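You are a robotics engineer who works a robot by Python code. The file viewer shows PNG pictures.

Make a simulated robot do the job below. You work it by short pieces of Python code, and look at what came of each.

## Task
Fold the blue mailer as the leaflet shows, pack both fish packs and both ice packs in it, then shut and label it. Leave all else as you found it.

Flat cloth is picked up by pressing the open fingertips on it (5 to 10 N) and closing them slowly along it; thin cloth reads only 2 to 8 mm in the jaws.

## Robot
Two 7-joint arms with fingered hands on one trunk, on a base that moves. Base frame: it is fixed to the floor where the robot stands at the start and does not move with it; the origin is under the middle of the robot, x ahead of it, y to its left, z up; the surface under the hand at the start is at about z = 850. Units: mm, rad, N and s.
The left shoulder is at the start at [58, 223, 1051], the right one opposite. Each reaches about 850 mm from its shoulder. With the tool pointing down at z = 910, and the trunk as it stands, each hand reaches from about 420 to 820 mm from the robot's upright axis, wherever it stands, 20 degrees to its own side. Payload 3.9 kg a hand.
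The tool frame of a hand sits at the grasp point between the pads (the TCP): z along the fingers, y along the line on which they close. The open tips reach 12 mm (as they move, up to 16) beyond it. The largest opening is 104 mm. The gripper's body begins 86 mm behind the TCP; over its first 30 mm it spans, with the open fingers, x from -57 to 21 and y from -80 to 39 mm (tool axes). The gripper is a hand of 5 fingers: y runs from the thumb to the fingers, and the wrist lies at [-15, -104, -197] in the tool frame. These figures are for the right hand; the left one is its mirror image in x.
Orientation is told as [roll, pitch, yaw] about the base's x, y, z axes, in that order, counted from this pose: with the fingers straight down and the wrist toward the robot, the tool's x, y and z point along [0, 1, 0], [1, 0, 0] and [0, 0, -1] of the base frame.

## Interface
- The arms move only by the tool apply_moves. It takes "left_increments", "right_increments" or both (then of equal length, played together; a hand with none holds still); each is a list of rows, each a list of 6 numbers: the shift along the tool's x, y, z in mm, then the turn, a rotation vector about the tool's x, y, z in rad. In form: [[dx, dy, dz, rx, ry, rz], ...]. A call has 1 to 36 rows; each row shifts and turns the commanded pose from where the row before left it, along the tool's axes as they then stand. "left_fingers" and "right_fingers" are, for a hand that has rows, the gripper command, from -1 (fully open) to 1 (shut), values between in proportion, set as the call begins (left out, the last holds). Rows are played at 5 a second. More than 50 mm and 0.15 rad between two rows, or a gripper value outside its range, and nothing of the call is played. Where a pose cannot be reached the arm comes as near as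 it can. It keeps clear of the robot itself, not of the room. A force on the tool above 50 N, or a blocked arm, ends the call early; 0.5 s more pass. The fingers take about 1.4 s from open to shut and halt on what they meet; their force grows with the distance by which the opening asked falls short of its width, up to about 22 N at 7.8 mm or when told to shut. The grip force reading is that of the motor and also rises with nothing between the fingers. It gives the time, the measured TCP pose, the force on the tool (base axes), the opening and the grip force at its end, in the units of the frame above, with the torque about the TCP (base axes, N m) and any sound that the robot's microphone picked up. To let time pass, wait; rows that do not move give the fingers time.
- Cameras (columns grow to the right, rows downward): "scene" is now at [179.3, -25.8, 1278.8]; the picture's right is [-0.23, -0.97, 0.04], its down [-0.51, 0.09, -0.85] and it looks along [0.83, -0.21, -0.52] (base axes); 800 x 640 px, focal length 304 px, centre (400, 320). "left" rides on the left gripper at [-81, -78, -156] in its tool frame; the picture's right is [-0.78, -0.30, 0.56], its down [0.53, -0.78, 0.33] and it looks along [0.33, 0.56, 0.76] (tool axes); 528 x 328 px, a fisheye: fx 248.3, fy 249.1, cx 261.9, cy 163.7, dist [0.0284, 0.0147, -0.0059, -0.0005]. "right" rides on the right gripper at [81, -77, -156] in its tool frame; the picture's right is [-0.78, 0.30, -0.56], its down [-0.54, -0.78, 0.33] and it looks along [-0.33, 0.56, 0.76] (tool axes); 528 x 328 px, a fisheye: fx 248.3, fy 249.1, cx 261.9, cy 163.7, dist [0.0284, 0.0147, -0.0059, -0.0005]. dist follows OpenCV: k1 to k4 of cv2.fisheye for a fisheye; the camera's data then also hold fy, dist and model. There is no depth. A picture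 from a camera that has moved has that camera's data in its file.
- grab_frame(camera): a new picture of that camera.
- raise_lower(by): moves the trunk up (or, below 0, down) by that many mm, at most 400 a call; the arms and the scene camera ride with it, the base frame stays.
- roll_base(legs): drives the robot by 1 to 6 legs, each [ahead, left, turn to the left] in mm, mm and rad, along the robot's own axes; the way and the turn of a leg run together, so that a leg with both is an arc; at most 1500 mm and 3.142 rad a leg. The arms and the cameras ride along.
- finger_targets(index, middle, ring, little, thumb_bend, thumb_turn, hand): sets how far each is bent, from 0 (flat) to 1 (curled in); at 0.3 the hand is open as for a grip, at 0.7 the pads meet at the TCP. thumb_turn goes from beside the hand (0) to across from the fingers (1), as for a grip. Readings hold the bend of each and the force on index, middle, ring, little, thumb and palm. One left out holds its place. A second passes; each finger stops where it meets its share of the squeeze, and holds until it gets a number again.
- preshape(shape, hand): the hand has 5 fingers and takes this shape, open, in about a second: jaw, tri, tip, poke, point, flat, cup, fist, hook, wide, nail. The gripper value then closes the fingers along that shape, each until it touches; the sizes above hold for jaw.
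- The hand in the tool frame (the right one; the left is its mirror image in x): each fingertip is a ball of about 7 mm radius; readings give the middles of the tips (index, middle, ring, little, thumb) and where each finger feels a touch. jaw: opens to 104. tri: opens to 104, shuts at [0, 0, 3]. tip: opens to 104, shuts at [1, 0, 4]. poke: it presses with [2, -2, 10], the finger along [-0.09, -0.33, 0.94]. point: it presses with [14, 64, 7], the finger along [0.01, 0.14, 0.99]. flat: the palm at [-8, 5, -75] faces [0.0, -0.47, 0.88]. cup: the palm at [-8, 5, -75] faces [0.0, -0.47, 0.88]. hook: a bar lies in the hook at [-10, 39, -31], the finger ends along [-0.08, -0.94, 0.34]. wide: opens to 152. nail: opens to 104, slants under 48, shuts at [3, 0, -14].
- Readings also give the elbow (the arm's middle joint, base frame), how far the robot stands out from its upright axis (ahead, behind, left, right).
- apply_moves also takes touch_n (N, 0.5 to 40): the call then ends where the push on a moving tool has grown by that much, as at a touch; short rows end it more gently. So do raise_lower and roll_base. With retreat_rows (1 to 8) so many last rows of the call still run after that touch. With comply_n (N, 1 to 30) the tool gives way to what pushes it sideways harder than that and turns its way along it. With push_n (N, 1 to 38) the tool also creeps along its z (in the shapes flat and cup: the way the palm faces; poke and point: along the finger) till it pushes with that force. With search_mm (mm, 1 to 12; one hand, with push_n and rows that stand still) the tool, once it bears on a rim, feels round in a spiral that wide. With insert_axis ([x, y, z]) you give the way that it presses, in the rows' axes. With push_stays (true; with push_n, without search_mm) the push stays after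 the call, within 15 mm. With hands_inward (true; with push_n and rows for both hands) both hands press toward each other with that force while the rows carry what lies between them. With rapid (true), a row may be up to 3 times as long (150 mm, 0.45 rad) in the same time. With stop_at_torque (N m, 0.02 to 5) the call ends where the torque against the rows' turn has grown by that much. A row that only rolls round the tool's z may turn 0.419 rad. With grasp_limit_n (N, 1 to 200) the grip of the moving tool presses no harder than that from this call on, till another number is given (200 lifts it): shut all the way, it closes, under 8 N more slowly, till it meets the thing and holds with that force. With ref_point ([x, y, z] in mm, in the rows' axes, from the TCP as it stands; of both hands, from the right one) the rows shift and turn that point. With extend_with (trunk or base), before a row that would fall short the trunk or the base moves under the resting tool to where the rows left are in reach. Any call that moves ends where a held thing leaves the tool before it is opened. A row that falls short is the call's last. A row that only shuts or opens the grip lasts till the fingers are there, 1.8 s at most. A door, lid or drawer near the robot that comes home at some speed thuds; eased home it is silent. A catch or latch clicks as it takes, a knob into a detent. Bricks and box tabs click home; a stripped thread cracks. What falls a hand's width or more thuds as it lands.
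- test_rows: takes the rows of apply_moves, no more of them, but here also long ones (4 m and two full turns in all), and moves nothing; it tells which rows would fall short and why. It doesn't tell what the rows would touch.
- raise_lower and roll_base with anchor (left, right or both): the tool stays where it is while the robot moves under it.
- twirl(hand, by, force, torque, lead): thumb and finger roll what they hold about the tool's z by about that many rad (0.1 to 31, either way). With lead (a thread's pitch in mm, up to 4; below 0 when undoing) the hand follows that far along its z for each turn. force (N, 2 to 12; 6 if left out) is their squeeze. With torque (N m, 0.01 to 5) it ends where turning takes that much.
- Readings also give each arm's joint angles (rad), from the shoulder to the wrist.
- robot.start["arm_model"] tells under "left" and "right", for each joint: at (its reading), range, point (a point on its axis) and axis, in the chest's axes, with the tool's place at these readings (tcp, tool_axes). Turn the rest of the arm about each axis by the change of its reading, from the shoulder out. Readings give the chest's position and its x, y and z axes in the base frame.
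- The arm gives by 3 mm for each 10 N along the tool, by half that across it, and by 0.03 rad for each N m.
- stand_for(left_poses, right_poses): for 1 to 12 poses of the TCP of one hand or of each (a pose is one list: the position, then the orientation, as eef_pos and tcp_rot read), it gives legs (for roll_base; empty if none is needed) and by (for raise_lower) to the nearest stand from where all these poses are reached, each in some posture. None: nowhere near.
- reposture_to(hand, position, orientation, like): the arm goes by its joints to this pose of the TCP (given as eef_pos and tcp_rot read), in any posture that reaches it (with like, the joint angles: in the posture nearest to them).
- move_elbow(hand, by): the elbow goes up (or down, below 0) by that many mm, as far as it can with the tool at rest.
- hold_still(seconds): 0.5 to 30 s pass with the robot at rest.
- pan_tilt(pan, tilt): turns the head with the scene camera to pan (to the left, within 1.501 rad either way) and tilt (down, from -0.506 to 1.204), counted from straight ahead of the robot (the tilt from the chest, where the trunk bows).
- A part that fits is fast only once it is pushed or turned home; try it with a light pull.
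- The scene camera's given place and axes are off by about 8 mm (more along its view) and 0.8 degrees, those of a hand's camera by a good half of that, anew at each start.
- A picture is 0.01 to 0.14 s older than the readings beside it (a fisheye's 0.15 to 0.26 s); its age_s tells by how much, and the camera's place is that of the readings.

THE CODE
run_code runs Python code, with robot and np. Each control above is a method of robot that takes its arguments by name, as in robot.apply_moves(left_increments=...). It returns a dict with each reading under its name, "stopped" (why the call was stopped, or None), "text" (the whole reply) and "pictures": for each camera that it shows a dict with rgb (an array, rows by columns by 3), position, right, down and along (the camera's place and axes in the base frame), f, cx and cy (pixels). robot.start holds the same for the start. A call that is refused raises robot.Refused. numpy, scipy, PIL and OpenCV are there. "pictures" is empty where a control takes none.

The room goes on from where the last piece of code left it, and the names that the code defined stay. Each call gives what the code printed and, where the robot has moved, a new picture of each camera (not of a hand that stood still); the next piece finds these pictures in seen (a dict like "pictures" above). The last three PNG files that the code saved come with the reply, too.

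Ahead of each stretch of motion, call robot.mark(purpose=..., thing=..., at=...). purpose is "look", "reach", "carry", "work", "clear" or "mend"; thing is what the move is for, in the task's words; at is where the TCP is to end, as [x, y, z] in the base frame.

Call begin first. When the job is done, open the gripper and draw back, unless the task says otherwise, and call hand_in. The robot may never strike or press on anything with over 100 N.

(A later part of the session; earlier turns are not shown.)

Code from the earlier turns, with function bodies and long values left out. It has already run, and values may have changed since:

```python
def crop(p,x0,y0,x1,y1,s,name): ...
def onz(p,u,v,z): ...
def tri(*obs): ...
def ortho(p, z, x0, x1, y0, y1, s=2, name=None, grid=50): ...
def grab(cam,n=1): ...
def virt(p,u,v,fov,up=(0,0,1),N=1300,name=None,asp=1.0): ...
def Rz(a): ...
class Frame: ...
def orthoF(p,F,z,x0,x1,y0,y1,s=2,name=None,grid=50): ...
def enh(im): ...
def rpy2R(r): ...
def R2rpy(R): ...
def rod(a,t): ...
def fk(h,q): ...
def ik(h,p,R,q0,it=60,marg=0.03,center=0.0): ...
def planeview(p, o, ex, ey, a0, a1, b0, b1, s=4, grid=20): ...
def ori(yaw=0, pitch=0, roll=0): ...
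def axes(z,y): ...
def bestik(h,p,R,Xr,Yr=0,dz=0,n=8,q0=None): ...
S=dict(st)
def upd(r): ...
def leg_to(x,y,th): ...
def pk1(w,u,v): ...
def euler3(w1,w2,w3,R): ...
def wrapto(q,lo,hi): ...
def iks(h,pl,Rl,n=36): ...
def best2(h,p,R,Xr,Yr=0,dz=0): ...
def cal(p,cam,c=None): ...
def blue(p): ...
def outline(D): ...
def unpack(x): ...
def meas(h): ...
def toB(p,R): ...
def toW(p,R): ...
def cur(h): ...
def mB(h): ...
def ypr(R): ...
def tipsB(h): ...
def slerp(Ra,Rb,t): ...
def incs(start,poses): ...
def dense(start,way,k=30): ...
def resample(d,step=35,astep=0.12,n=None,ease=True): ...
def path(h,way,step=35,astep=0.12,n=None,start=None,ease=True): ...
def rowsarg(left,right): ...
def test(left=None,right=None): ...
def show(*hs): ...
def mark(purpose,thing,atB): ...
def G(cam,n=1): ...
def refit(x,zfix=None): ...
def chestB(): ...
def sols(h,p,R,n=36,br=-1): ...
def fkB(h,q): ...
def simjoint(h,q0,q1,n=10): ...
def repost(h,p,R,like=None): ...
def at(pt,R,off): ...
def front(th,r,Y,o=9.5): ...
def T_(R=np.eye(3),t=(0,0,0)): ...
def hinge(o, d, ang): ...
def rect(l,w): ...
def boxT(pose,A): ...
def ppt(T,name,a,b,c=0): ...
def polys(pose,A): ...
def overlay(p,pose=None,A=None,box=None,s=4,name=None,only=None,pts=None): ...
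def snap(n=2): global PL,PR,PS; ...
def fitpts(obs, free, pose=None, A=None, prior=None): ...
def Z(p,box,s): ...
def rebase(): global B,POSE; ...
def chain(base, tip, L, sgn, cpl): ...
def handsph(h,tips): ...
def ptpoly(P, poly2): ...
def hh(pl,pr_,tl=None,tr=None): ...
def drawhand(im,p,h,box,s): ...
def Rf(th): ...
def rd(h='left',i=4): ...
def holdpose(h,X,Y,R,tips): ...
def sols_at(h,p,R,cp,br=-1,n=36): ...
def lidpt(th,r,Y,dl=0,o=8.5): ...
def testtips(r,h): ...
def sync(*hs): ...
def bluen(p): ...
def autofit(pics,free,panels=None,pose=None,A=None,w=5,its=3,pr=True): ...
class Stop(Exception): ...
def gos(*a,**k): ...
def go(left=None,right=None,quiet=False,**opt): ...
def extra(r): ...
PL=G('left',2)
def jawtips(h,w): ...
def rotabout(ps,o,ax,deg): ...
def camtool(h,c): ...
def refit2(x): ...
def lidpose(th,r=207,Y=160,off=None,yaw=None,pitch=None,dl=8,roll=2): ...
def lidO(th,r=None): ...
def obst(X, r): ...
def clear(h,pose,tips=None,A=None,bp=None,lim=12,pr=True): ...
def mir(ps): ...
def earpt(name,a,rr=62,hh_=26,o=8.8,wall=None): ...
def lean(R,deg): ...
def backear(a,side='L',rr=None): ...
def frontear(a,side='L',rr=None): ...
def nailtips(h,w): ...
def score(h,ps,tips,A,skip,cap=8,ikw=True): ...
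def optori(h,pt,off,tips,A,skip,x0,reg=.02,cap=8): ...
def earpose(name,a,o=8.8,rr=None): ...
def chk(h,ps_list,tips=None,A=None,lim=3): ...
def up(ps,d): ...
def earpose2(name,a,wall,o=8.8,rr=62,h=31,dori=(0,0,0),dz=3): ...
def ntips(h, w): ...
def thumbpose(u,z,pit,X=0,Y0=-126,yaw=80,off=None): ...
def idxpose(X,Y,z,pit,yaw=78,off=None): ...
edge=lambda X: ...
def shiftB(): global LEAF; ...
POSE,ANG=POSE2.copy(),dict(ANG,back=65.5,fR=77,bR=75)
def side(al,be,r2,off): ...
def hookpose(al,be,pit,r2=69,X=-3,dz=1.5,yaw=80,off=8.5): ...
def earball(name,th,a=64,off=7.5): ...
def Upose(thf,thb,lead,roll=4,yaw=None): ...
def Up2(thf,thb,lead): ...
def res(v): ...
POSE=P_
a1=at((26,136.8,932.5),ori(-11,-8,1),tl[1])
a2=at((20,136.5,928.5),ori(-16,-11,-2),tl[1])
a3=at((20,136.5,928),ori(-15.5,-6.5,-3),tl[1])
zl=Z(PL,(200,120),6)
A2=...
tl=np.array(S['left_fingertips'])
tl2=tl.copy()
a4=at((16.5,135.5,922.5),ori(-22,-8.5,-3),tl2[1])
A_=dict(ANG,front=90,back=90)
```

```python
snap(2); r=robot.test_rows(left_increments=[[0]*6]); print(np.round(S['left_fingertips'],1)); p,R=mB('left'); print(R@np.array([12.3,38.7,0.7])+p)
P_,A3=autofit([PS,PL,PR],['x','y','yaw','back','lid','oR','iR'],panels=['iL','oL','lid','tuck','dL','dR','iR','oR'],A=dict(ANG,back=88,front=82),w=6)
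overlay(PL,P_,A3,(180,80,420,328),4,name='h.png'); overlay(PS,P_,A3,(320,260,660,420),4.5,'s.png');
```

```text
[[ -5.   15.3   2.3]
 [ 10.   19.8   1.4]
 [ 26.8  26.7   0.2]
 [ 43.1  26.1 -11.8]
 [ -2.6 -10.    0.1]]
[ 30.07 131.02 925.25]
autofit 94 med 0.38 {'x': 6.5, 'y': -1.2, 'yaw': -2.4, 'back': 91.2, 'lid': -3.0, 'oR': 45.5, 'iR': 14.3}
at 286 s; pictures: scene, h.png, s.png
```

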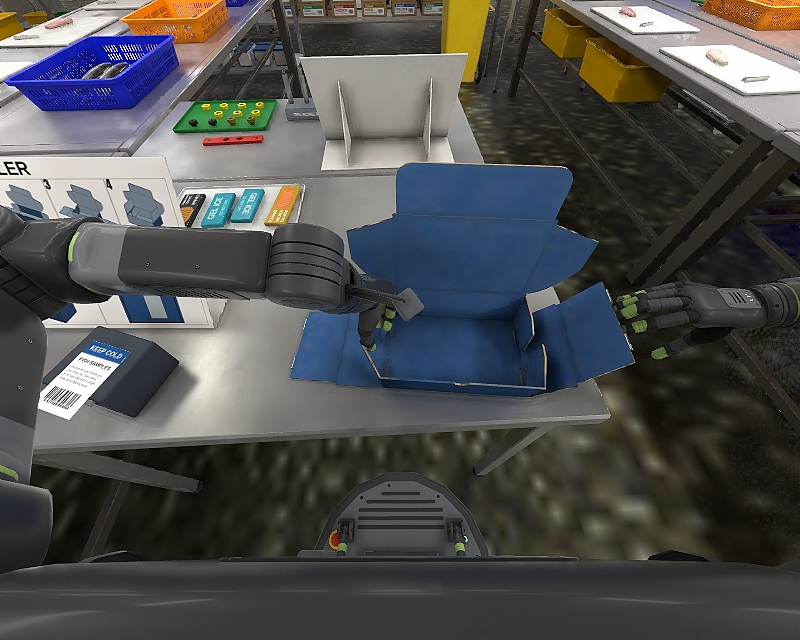

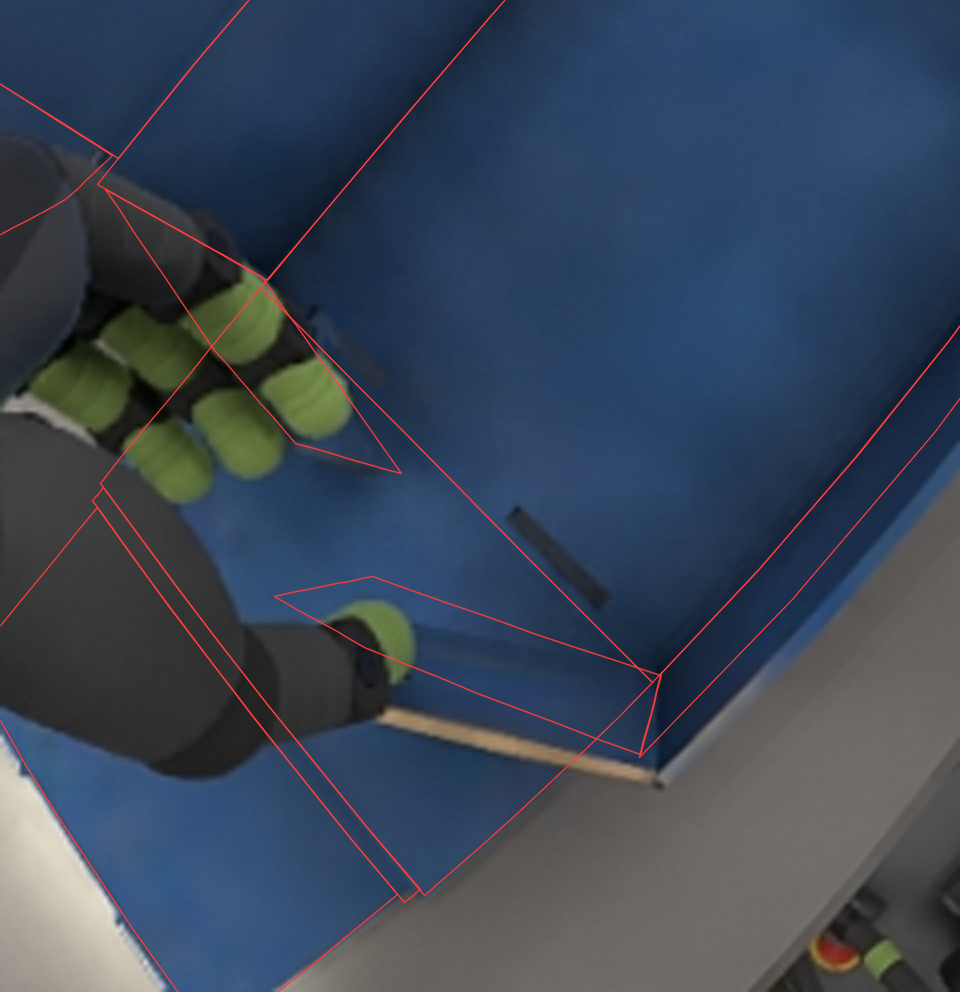

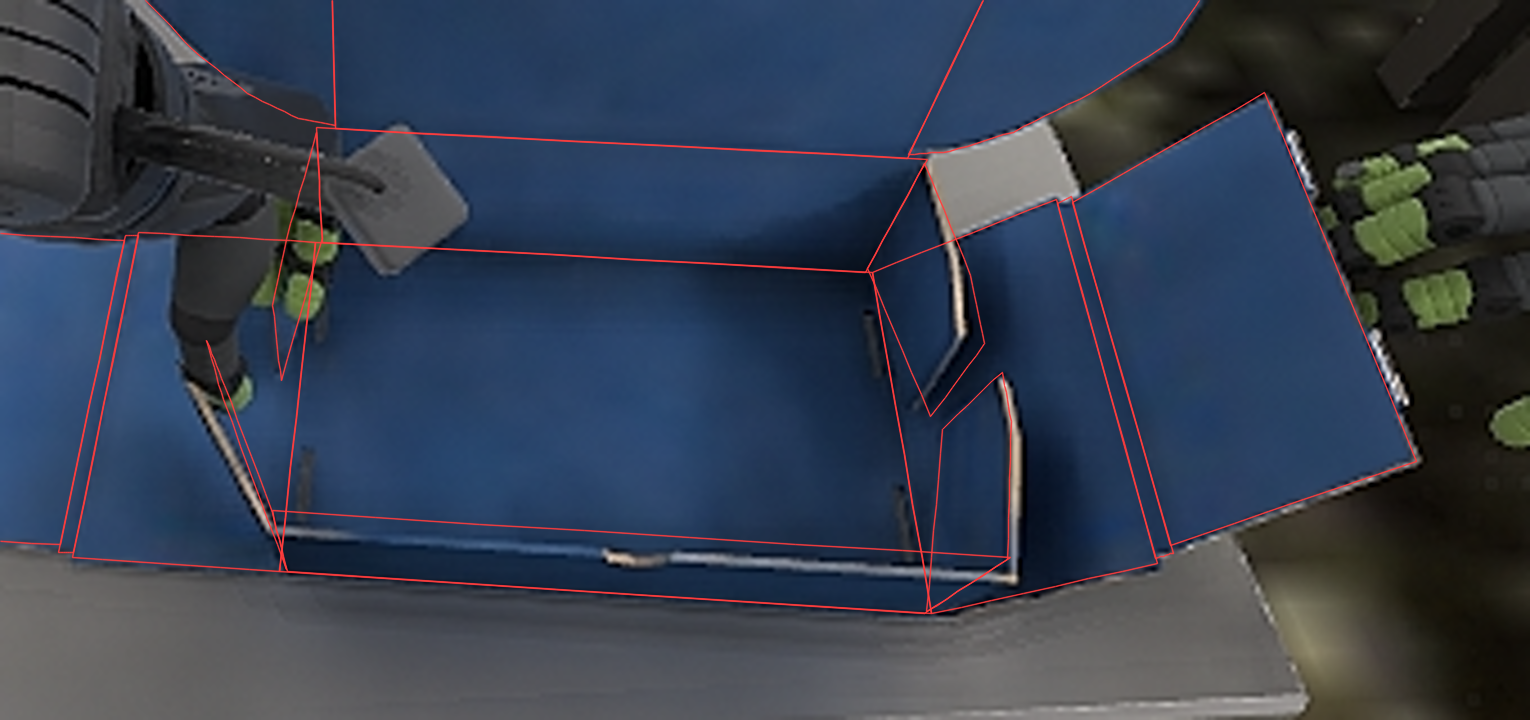

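```python
POSE=P_.copy(); ANG.update(back=90,lid=-2,front=76,fL=58,bR=84,oR=45.5,iR=14.3); rebase()
print({k:v for k,v in S.items() if 'left' in k})
for yaw in (0,6):
  for pit in (0,-5):
    for roll in (0,6):
        ps=at((28,131,932),ori(yaw,pit,roll),(11,84,-13)); s=sols('left',*ps); print(yaw,pit,roll,ps[0].round(),(round(s[0][0],2),s[0][1].round(2)) if s else None)
show()
```

```text
B [ 575.4  -348.54    0.  ] -24.436385524220583
{'left_eef_pos': [610.9, -217.2, 932.4], 'left_tcp_rot': [-0.059, 0.149, -0.768], 'left_wrist_force': [0.0, -0.7, 2.1], 'left_wrist_torque': [-0.03, -0.06, -0.01], 'left_gripper_width': 28.9, 'left_finger_force': 8.6, 'left_shape': 'jaw', 'left_bend': [0.65, 0.61, 0.56, 0.56, 0.62, 1.0], 'left_finger forces': [0.0, 2.0, 0.0, 0.0, 0.1, 0.1], 'left_fingertips': [[-5.0, 15.3, 2.3], [10.0, 19.8, 1.4], [26.8, 26.7, 0.2], [43.1, 26.1, -11.8], [-2.6, -10.0, 0.1]], 'left_joint angles': [1.56, 0.609, -1.593, 2.232, 1.045, -1.344, 1.292], 'left_elbow': [676.8, 139.8, 1148.2], 'trunk travel left (down, up)': [-281.0, 111.0], "left joints allow a turn about the tool's z of": [4.014, -1.92], 'left_touch': [None, [12.3, 38.7, 0.7], None, None, None], 'left_mean force': [0.79, 0.09, 15.48], 'stopped in row 4 (left hand)': 'the held thing left the tool; the commanded pose is now the measured one', 'stopped in row 2 (left hand)': 'the held thing left the tool; the commanded pose is now the measured one'}
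0 0 0 [-56. 120. 919.] (np.float64(0.14), array([ 1.47,  0.4 , -1.65,  2.37,  0.77, -1.77,  1.84]))
0 0 6 [-56. 121. 918.] (np.float64(0.18), array([ 1.64,  0.31, -1.78,  2.33,  0.89, -1.74,  1.92]))
0 -5 0 [-57. 120. 926.] (np.float64(0.18), array([ 1.49,  0.41, -1.58,  2.33,  0.9 , -1.74,  1.79]))
0 -5 6 [-57. 121. 925.] (np.float64(0.22), array([ 1.66,  0.33, -1.73,  2.29,  1.  , -1.7 ,  1.85]))
6 0 0 [-54. 111. 919.] (np.float64(0.19), array([ 1.64,  0.31, -1.78,  2.33,  0.88, -1.72,  2.07]))
6 0 6 [-55. 113. 918.] (np.float64(0.24), array([ 1.79,  0.2 , -1.89,  2.28,  1.01, -1.66,  2.12]))
6 -5 0 [-55. 111. 926.] (np.float64(0.22), array([ 1.66,  0.34, -1.73,  2.29,  1.  , -1.67,  2.  ]))
6 -5 6 [-55. 113. 925.] (np.float64(0.27), array([ 1.81,  0.24, -1.85,  2.24,  1.12, -1.61,  2.03]))
left pos [-22.  134.3 932.4] ypr [-19.6  -8.5  -3.4] err [ 0.1 -0.5  1.1] 0.4 F [ 0.3 -0.6  2.1] w 28.9 ff [0.0, 2.0, 0.0, 0.0, 0.1, 0.1] q [ 1.56  0.61 -1.59  2.23  1.04 -1.34  1.29]
right pos [  -9.6 -284.5  936.1] ypr [86.4 31.6  3.2] err [1.2 1.7 0.8] 0.0 F [-0.1 -0.2 -0.2] w 97.6 ff [0.1, 0.0, 0.0, 0.0, 0.0, 0.0] q [ 0.48  1.48 -0.7   1.48  2.73 -1.42 -1.76]
at 286 s; pictures: none, as the robot has not moved
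```

```python
c=cur('left'); w0=(np.array([-42,113,958.]),ori(6,-5,3))
PLl=path('left',[up(c,(0,0,22)),w0],n=6)
mark('mend','front and back walls of the mailer',w0[0])
go(left=PLl,left_fingers=-0.2)
r=upd(robot.preshape(shape='wide',hand='left')); print(r['stopped'],np.round(S['left_fingertips'],1),S['left_bend']); print(tipsB('left').round(1))
snap(2)
P_,A3=autofit([PS,PL,PR],['x','y','yaw','back','lid','oR','iR'],panels=['iL','oL','lid','tuck','dL','dR','iR','oR'],A=dict(ANG,back=76),w=8)
overlay(PL,P_,A3,(130,40,450,328),4,name='h.png'); overlay(PS,P_,A3,(300,130,700,440),3.5,'s.png');
```

```text
t 288.1 stopped: None
left pos [-42.2 113.8 957.7] ypr [ 6.2 -5.3  3. ] err [-0.2  0.8 -0.3] 0.3 F [0.1 0.3 1.4] w 64.1 ff [0.0, 0.0, 0.0, 0.0, 0.0, 0.0] q [ 1.66  0.33 -1.61  2.24  1.08 -1.76  1.89]
None [[ -6.2  81.9 -14. ]
 [ 11.   82.3 -12.4]
 [ 26.6  82.2 -15.4]
 [ 43.7  72.9 -32.3]
 [ -0.3 -83.1 -14.1]] [0.15, 0.17, 0.14, 0.06, 0.0, 1.0]
[[  40.6  115.5  963.4]
 [  39.1  132.7  962.7]
 [  37.8  148.1  966.5]
 [  28.5  163.4  985. ]
 [-123.4  104.4  979.1]]
autofit 104 med 0.43 {'x': 0.1, 'y': -0.3, 'yaw': -0.0, 'back': 75.2, 'lid': -3.0, 'oR': 45.9, 'iR': 13.6}
at 291 s; pictures: scene, left, h.png, s.png
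```

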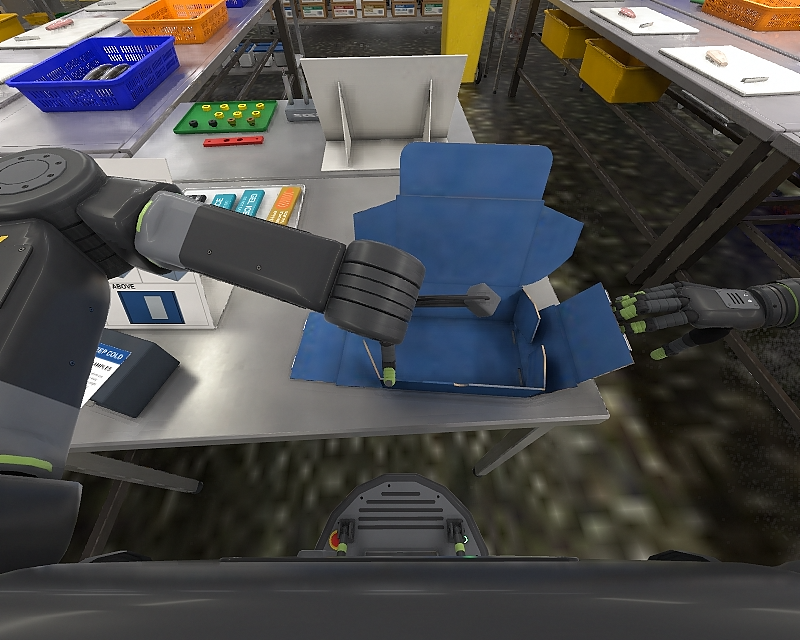

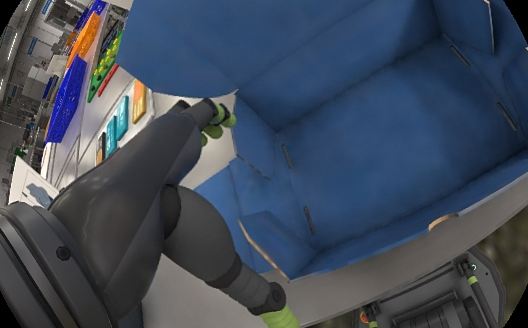

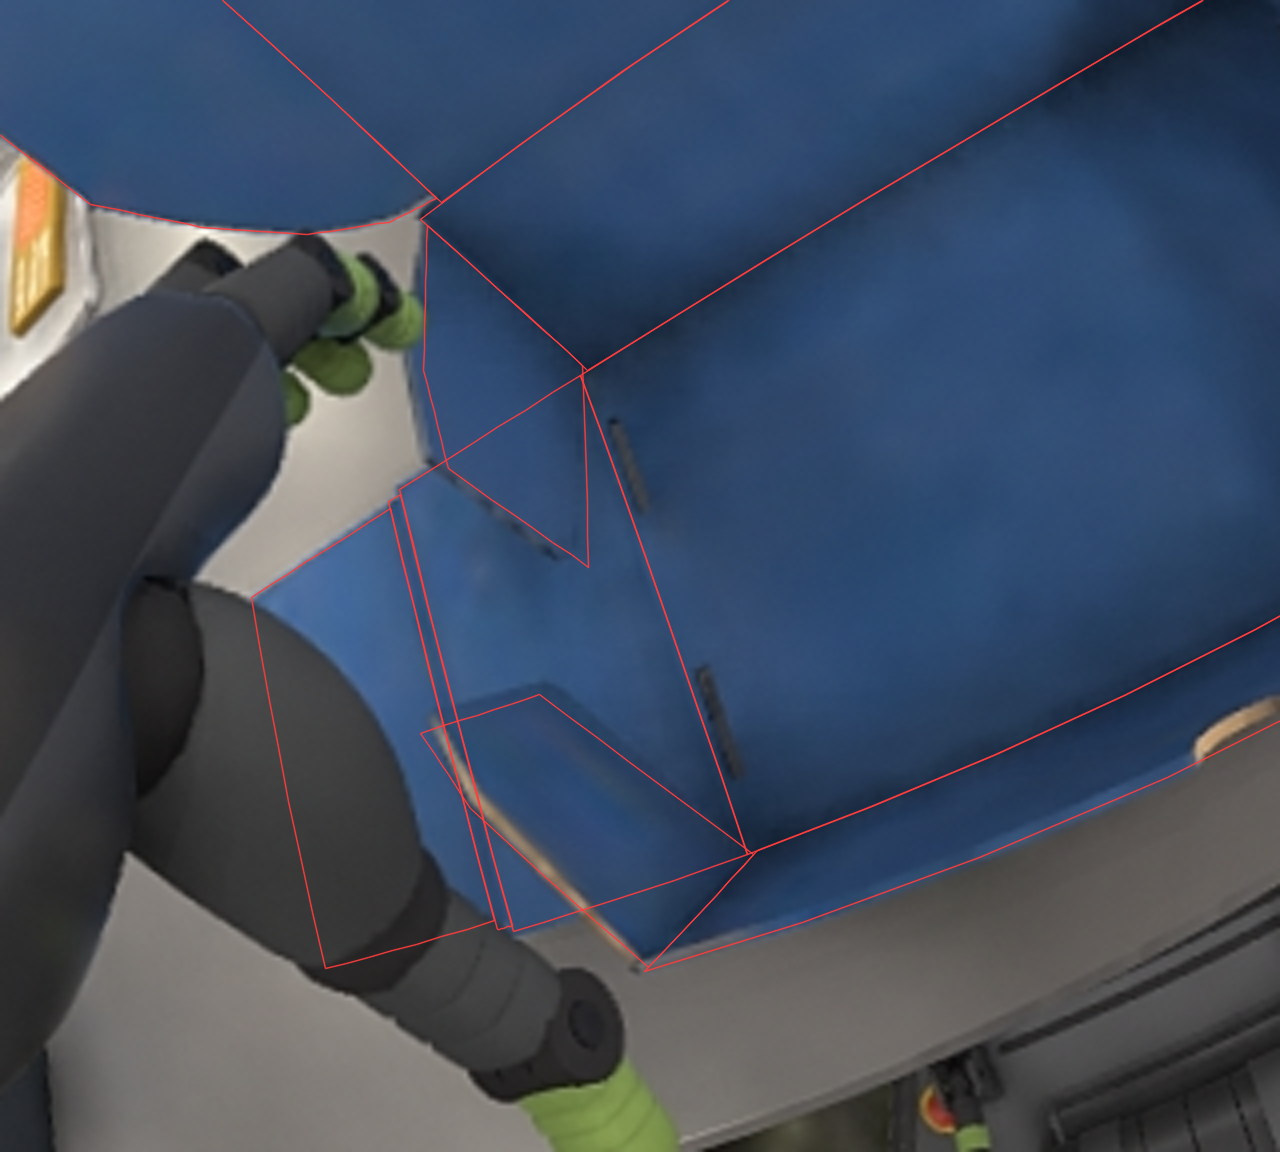

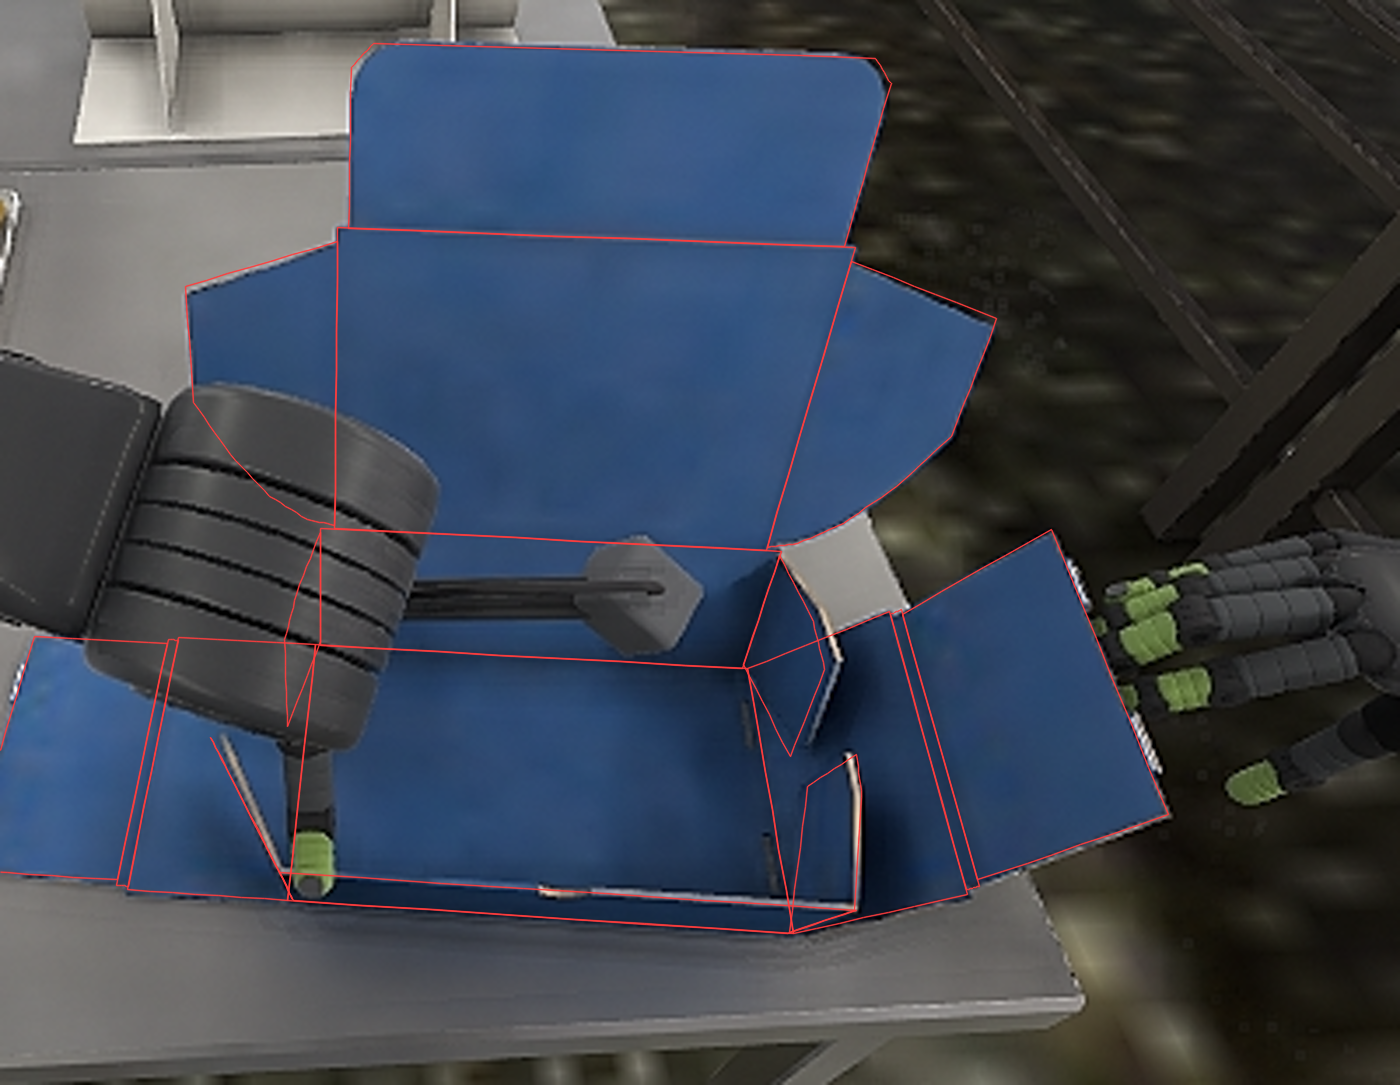

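```python
zl=Z(PL,(130,40),4)
_,A2=fitpts([zl(428,461,'bL',76,-64),zl(560,558,'bL',76,-4),zl(436,718,'fL',76,64),zl(548,683,'fL',76,4),zl(638,968,'front',81,-123)],['bL','fL','front','back'],A=A3)
ANG.update(A2); ANG['bR']=79
tw=np.array(S['left_fingertips'])
def Wp(th,lead,a=55,pit=1): return at(earball('bL',th,a=a,off=7)+[0,-.5,-lead],ori(7,pit,2),tw[1])
way=[up(Wp(ANG['back'],0,pit=-2),(0,0,7)),Wp(ANG['back'],2,pit=-1),Wp(83,2.5,pit=0),Wp(91,3.5)]
for w in way: print(w[0].round(1),(tw@w[1].T+w[0])[[1,4]].round(1).tolist())
PLl=path('left',way,step=8); r=test(PLl)
if 'every row is in reach' in r['text']:
    mark('work','back wall of the mailer, by its left ear',way[-1][0])
    gos(left=PLl); print(tipsB('left').round(1))
    snap(1); A_=dict(ANG,back=91); overlay(PL,POSE,A_,(130,40,450,328),4,name='h.png'); overlay(PS,POSE,A_,(300,130,700,440),3,'s.png');
```

```text
{'bL': 78.3, 'fL': 61.6, 'front': 76.8, 'back': 72.1} res [1.4 2.  1.5 0.2 1. ]
[-30.2 113.7 941.8] [[50.6, 134.2, 951.7], [-112.1, 102.8, 958.8]]
[-30.  113.7 931.4] [[50.6, 134.2, 942.7], [-112.2, 102.8, 946.9]]
[-47.  113.7 922.2] [[33.4, 134.2, 935.0], [-129.3, 102.8, 936.3]]
[-58.3 113.7 912.5] [[21.9, 134.2, 926.7], [-140.9, 102.8, 925.1]]
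every row is in reach
left fingertips at the last pose, as now bent (base frame): [[647.0, -252.0, 927.0], [652.0, -236.0, 927.0], [657.0, -220.0, 932.0], [657.0, -202.0, 953.0], [489.0, -196.0, 927.0]]
t 295.1 stopped: None
  > left_touch: [-, [6.9, 88.3, -7.2], -, -, -]
left pos [-58.8 112.8 916.9] ypr [7.2 1.8 1.9] err [-0.6 -0.9  4.4] 0.9 F [-1.4  1.2  6.7] w 151.5 ff [0.1, 6.5, 0.0, 0.0, 0.1, 0.0] q [ 1.66  0.26 -1.81  2.34  0.88 -1.78  2.12]
[[  23.7  116.7  934. ]
 [  23.   133.1  933.3]
 [  19.   150.3  937.4]
 [  11.7  166.6  957.9]
 [-143.2  102.   928.6]]
at 296 s; pictures: scene, left, h.png, s.png
```

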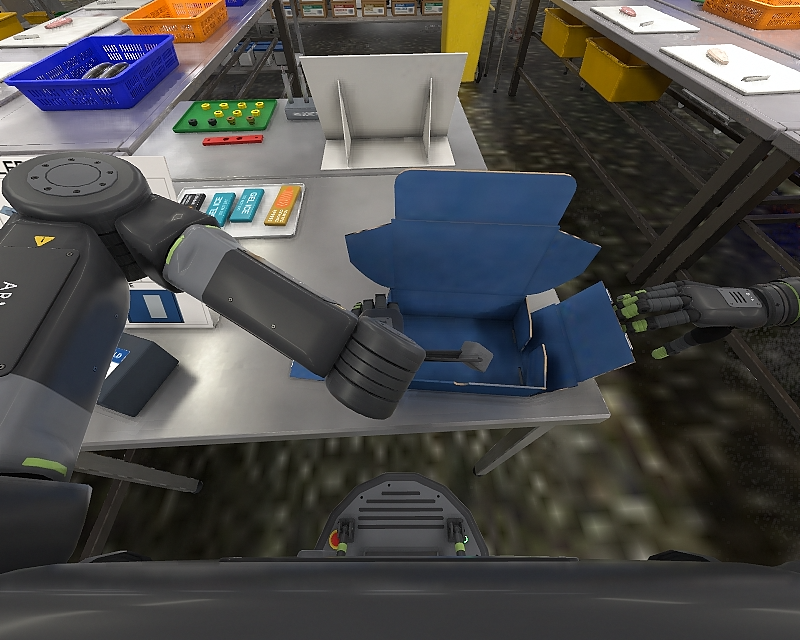

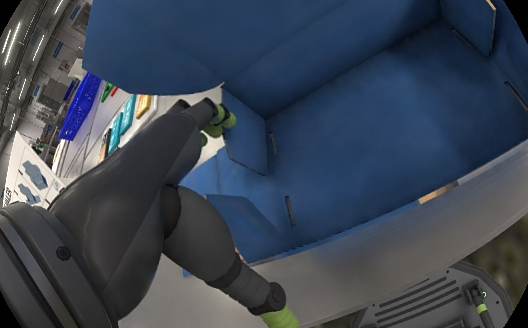

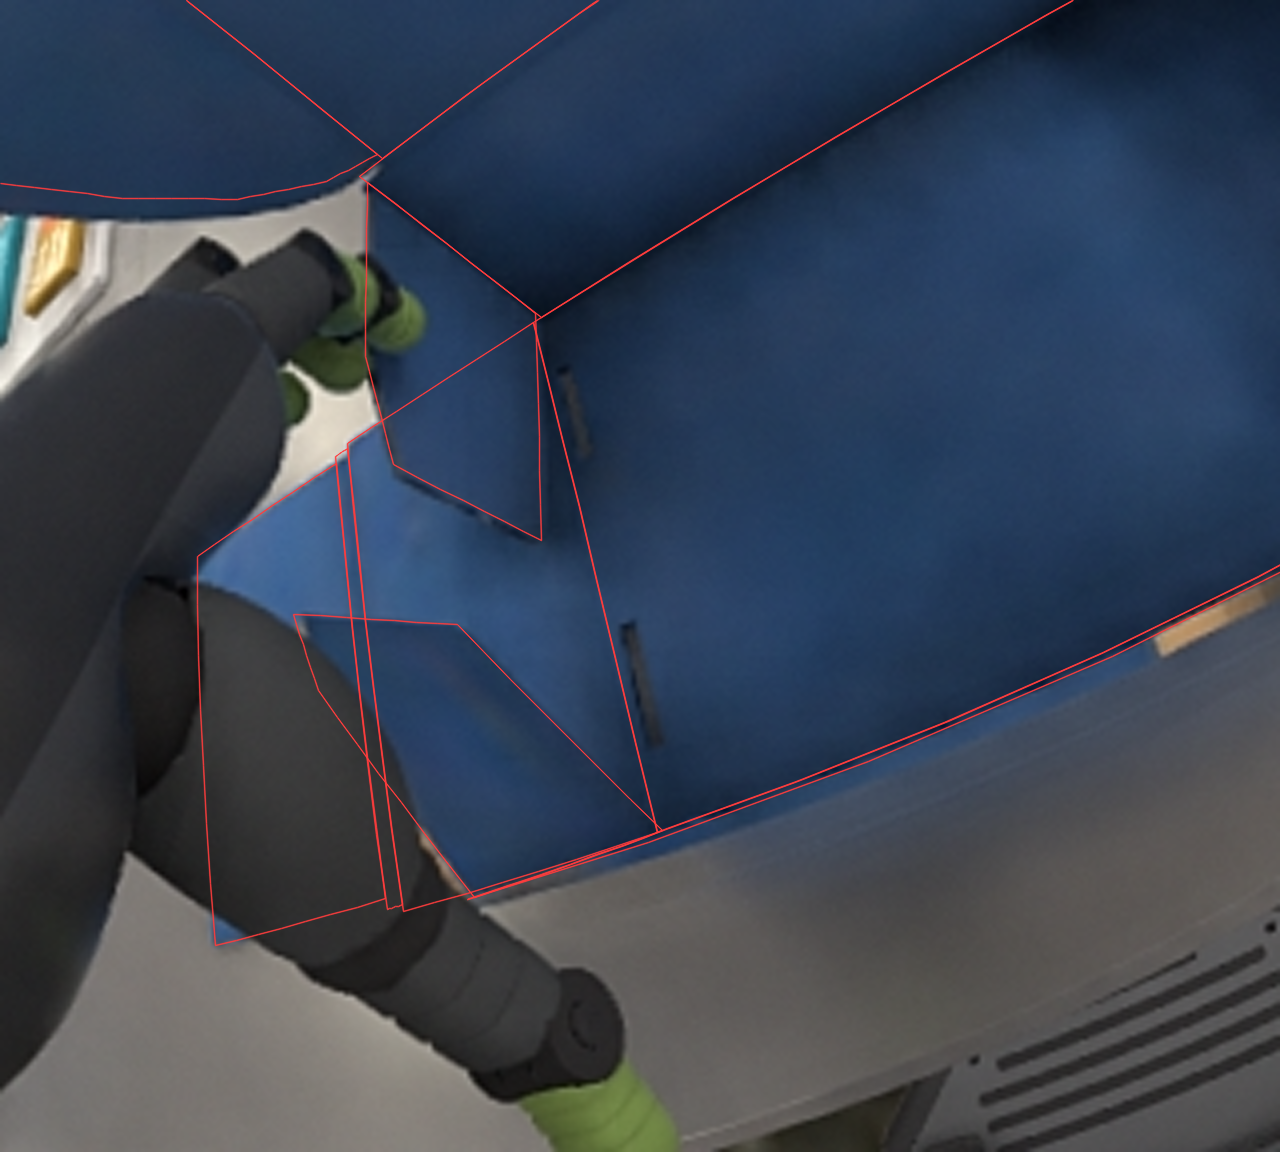

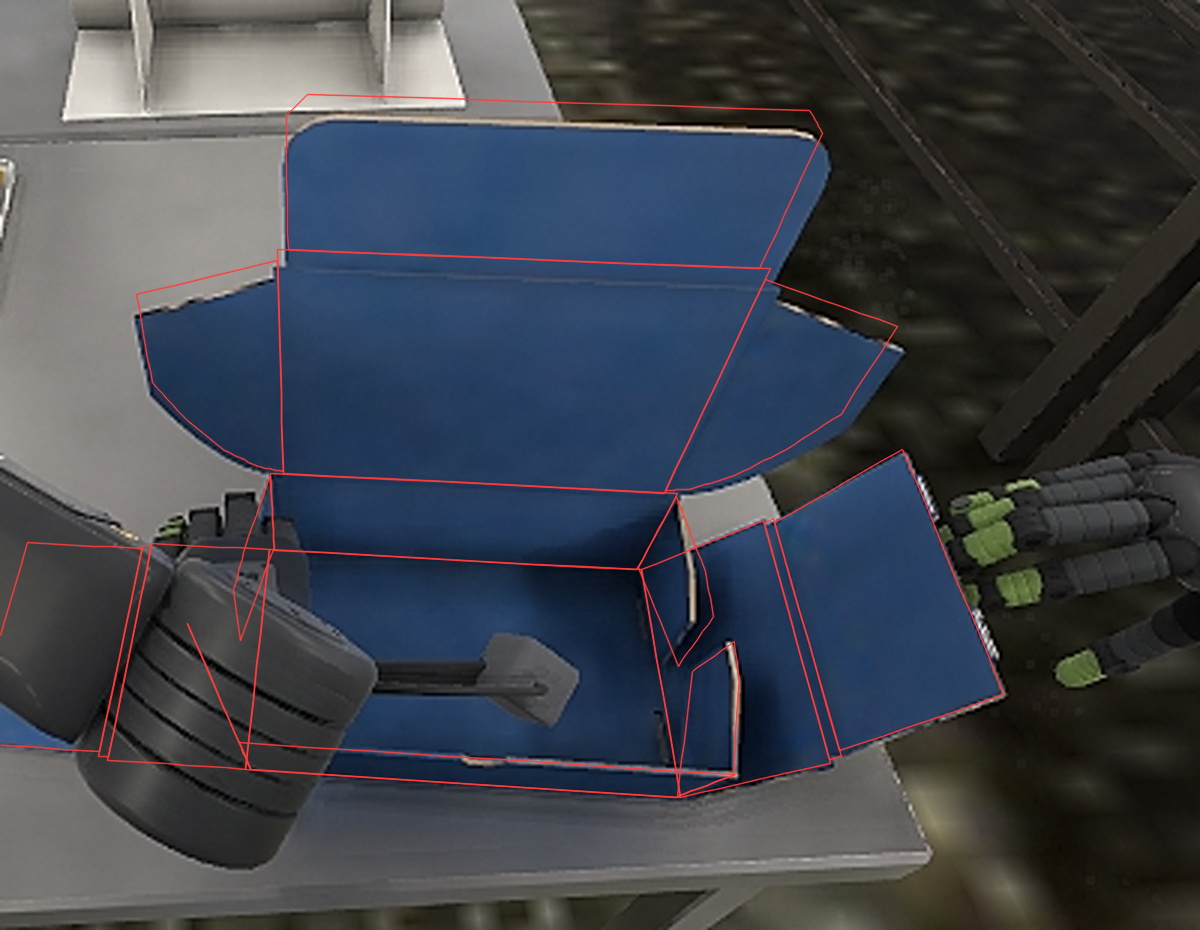

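```python
mark('work','front wall of the mailer',mB('left')[0])
r=upd(robot.finger_targets(thumb_bend=0.45,hand='left')); print(r['stopped'],S['left_bend'],S['left_touch']); show('left'); print(tipsB('left').round(1))
snap(2); A_=dict(ANG,back=92,lid=0,front=88); overlay(PL,POSE,A_,(130,40,450,328),4,name='h.png'); overlay(PS,POSE,A_,(300,130,700,440),3,'s.png');
```

```text
None [0.14, 0.15, 0.13, 0.0, 0.16, 1.0] [None, [7.4, 87.9, -7.2], None, None, None]
left pos [-58.9 112.7 916.8] ypr [7.1 1.7 1.9] err [-0.6 -1.1  4.3] 0.7 F [-1.2  1.   5.7] w 126.8 ff [0.0, 6.2, 0.0, 0.0, 0.0, 0.0] q [ 1.66  0.26 -1.81  2.34  0.88 -1.78  2.12]
[[  23.7  116.5  933.8]
 [  23.   132.9  933.1]
 [  19.   150.1  937.1]
 [  11.8  166.4  957.7]
 [-117.3  125.6  916.6]]
at 299 s; pictures: scene, left, h.png, s.png
```

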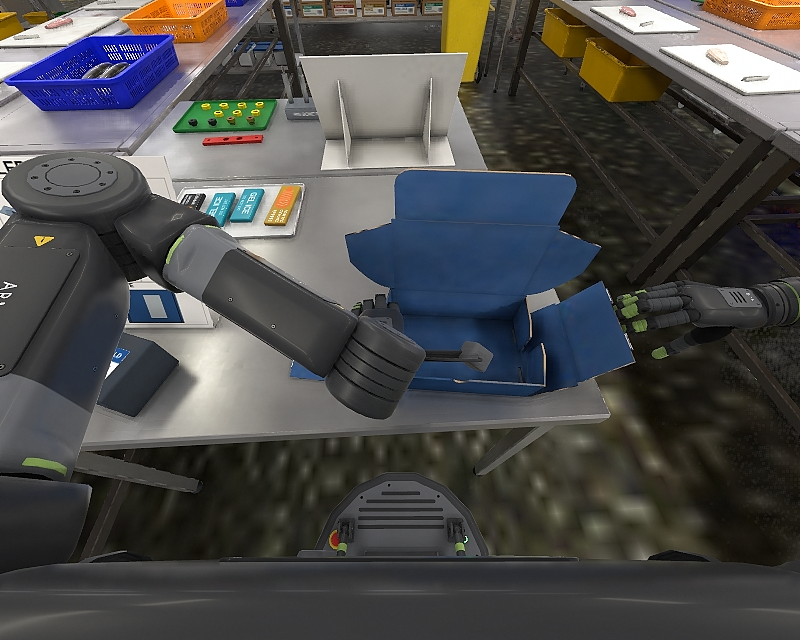

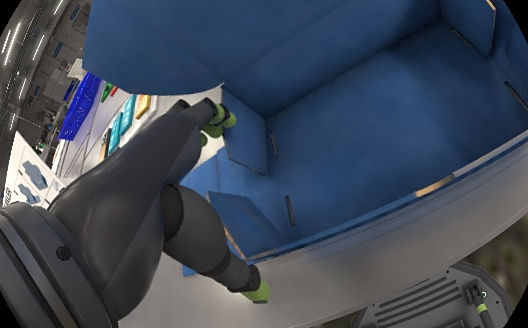

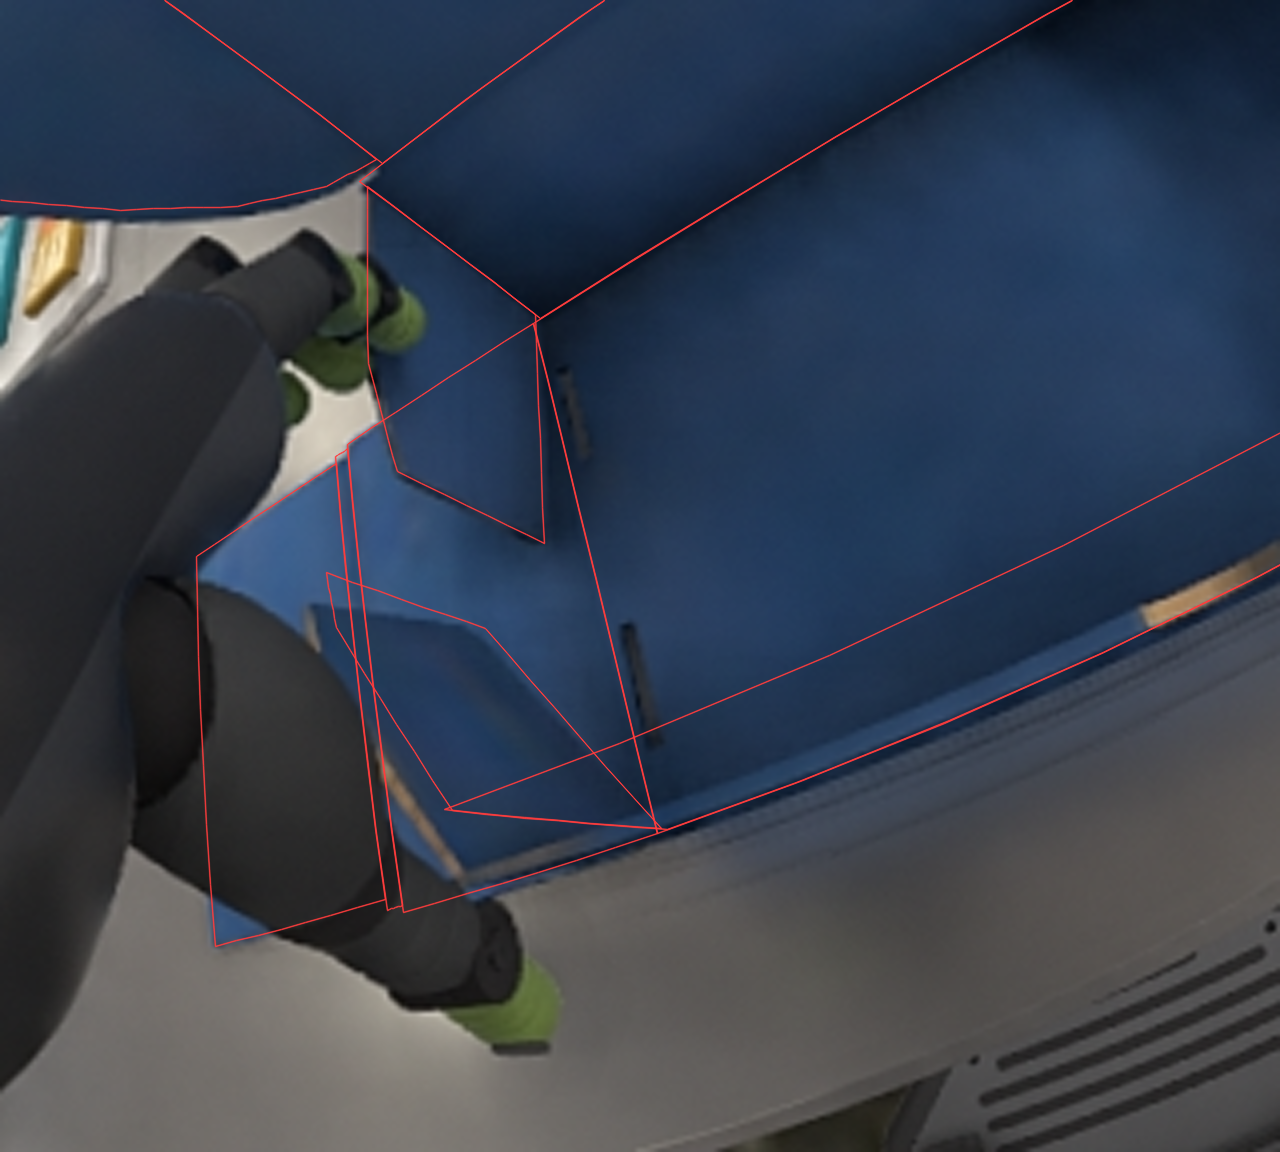

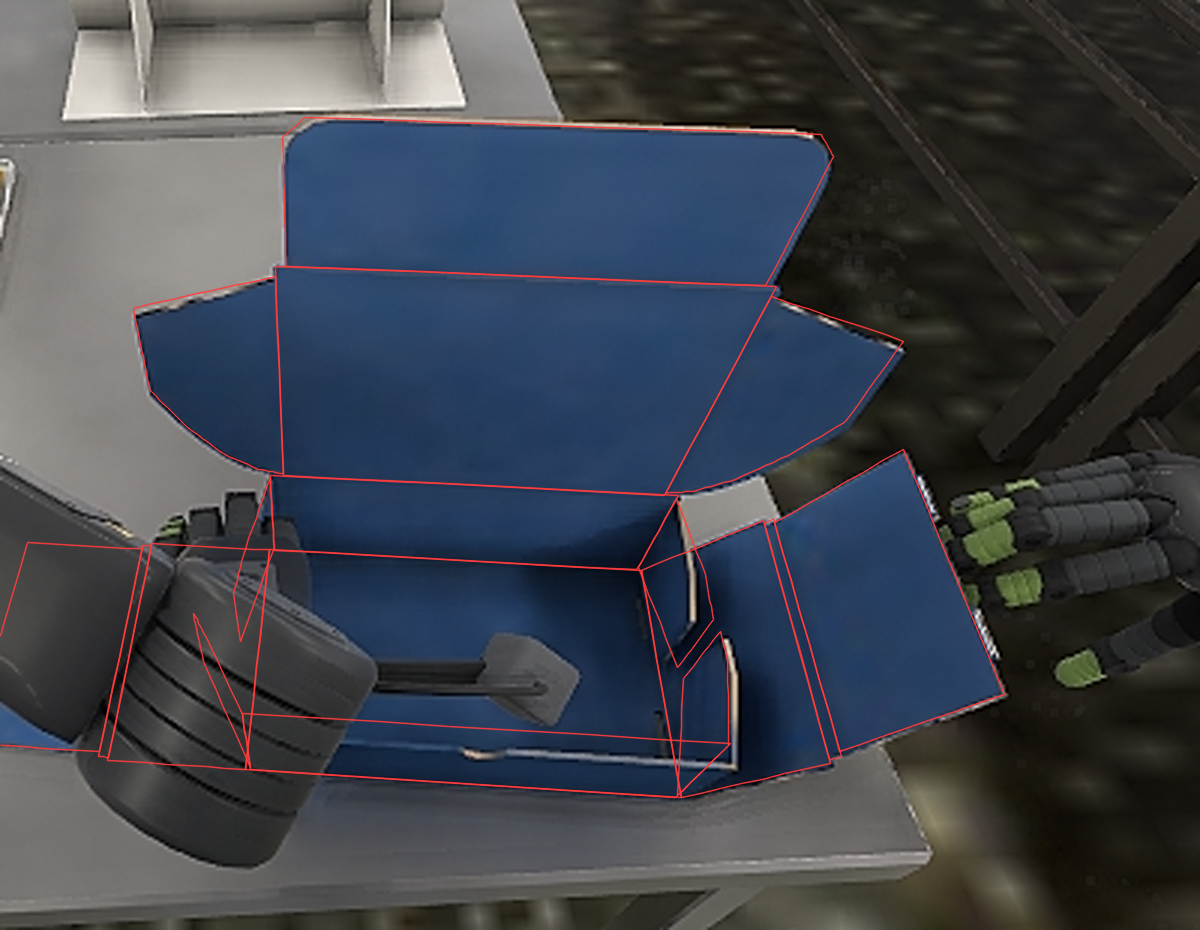

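```python
r=upd(robot.hold_still(seconds=0.5)); print(r['text'])
```

```text
clock: 301.5
left_eef_pos: [568.5, -221.6, 916.7]
left_tcp_rot: [0.035, -0.032, -0.301]
left_wrist_force: [-0.1, 1.1, 6.6]
left_mean force: [-0.23, 0.53, 6.06]
left_wrist_torque: [-0.13, -0.51, 0.01]
left_gripper_width: 126.9
left_finger_force: 2.9
left_shape: fingers
left_bend: [0.14, 0.15, 0.13, 0.0, 0.17, 1.0]
left_finger forces: [0.0, 6.0, 0.0, 0.0, 0.0, 0.0]
left_fingertips: [[-6.0, 82.9, -14.7], [10.4, 84.2, -13.4], [28.1, 82.5, -16.9], [45.8, 78.0, -37.0], [20.0, -56.2, -2.7]]
left_touch: [-, [6.6, 87.8, -7.3], -, -, -]
left_joint angles: [1.655, 0.262, -1.812, 2.337, 0.883, -1.775, 2.124]
left_elbow: [680.6, 26.9, 1170.9]
right_eef_pos: [447.9, -604.0, 936.9]
right_tcp_rot: [0.055, -0.551, 1.083]
right_wrist_force: [0.0, 0.9, 0.0]
right_mean force: [0.36, -0.1, 0.43]
right_wrist_torque: [0.03, -0.05, 0.02]
right_gripper_width: 97.6
right_finger_force: 0.0
right_shape: jaw
right_bend: [0.3, 0.3, 0.3, 0.3, 0.34, 0.97]
right_finger forces: [0.1, 0.0, 0.0, 0.0, 0.0, 0.2]
right_fingertips: [[5.8, 58.0, 3.5], [-10.7, 58.8, 2.3], [-28.0, 60.3, 1.5], [-42.6, 57.1, -19.3], [-0.1, -58.9, 2.2]]
right_joint angles: [0.48, 1.484, -0.702, 1.489, 2.733, -1.417, -1.754]
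right_elbow: [115.3, -655.8, 1130.7]
trunk travel left (down, up): [-281.0, 111.0]
robot x, y, heading: [255.6, -120.5, -0.353]
stands out: [423.0, 379.0, 360.0, 631.0]
chest position: [240.4, -120.4, 1164.7]
chest axes: [[0.9367, -0.3472, -0.0464], [0.3476, 0.9376, 0.0021], [0.0428, -0.0181, 0.9989]]
head pan, tilt: [0.0, 0.918]
at 302 s; pictures: scene
```

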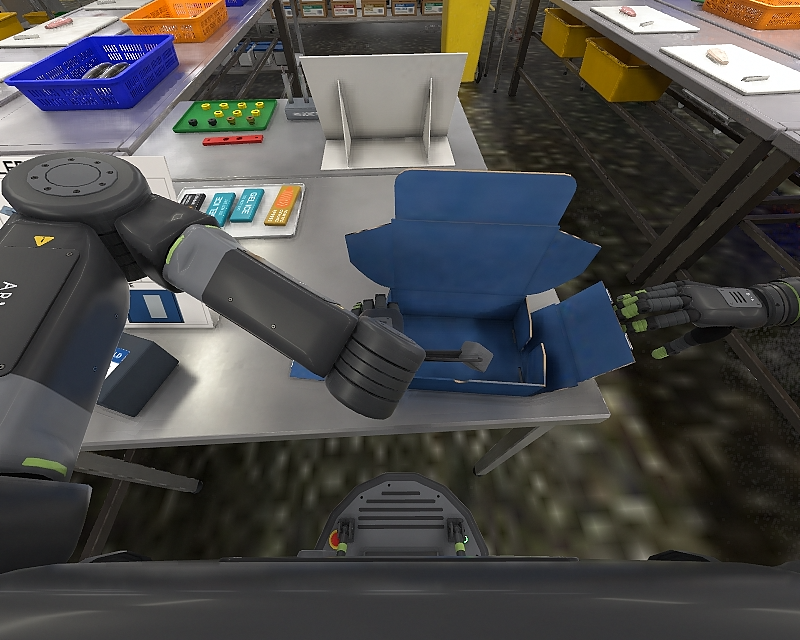

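```python
r=upd(robot.finger_targets(thumb_bend=0.45,thumb_turn=0.88,hand='left')); print(r['clock'],r['stopped'],S['left_bend'],S['left_touch'],S['left_fingertips'][4]); show('left'); print(tipsB('left').round(1))
snap(2); A_=dict(ANG,back=92,lid=0,front=88); overlay(PL,POSE,A_,(130,40,450,328),4,name='h.png'); overlay(PS,POSE,A_,(300,130,700,440),3,'s.png');
```

```text
304.9 None [0.14, 0.15, 0.13, 0.0, 0.19, 1.0] [None, [6.8, 88.0, -7.3], None, None, None] [3.1, -57.1, 0.5]
left pos [-58.8 112.7 916.7] ypr [7.1 1.8 1.9] err [-0.5 -1.   4.2] 0.8 F [-1.  -0.9  5.6] w 126.4 ff [0.0, 6.0, 0.0, 0.0, 0.1, 0.1] q [ 1.66  0.26 -1.81  2.34  0.88 -1.78  2.12]
[[  23.8  116.5  933.8]
 [  23.1  133.   933. ]
 [  19.1  150.2  937.1]
 [  11.8  166.5  957.6]
 [-115.8  108.7  914.5]]
at 306 s; pictures: scene, h.png, s.png
```

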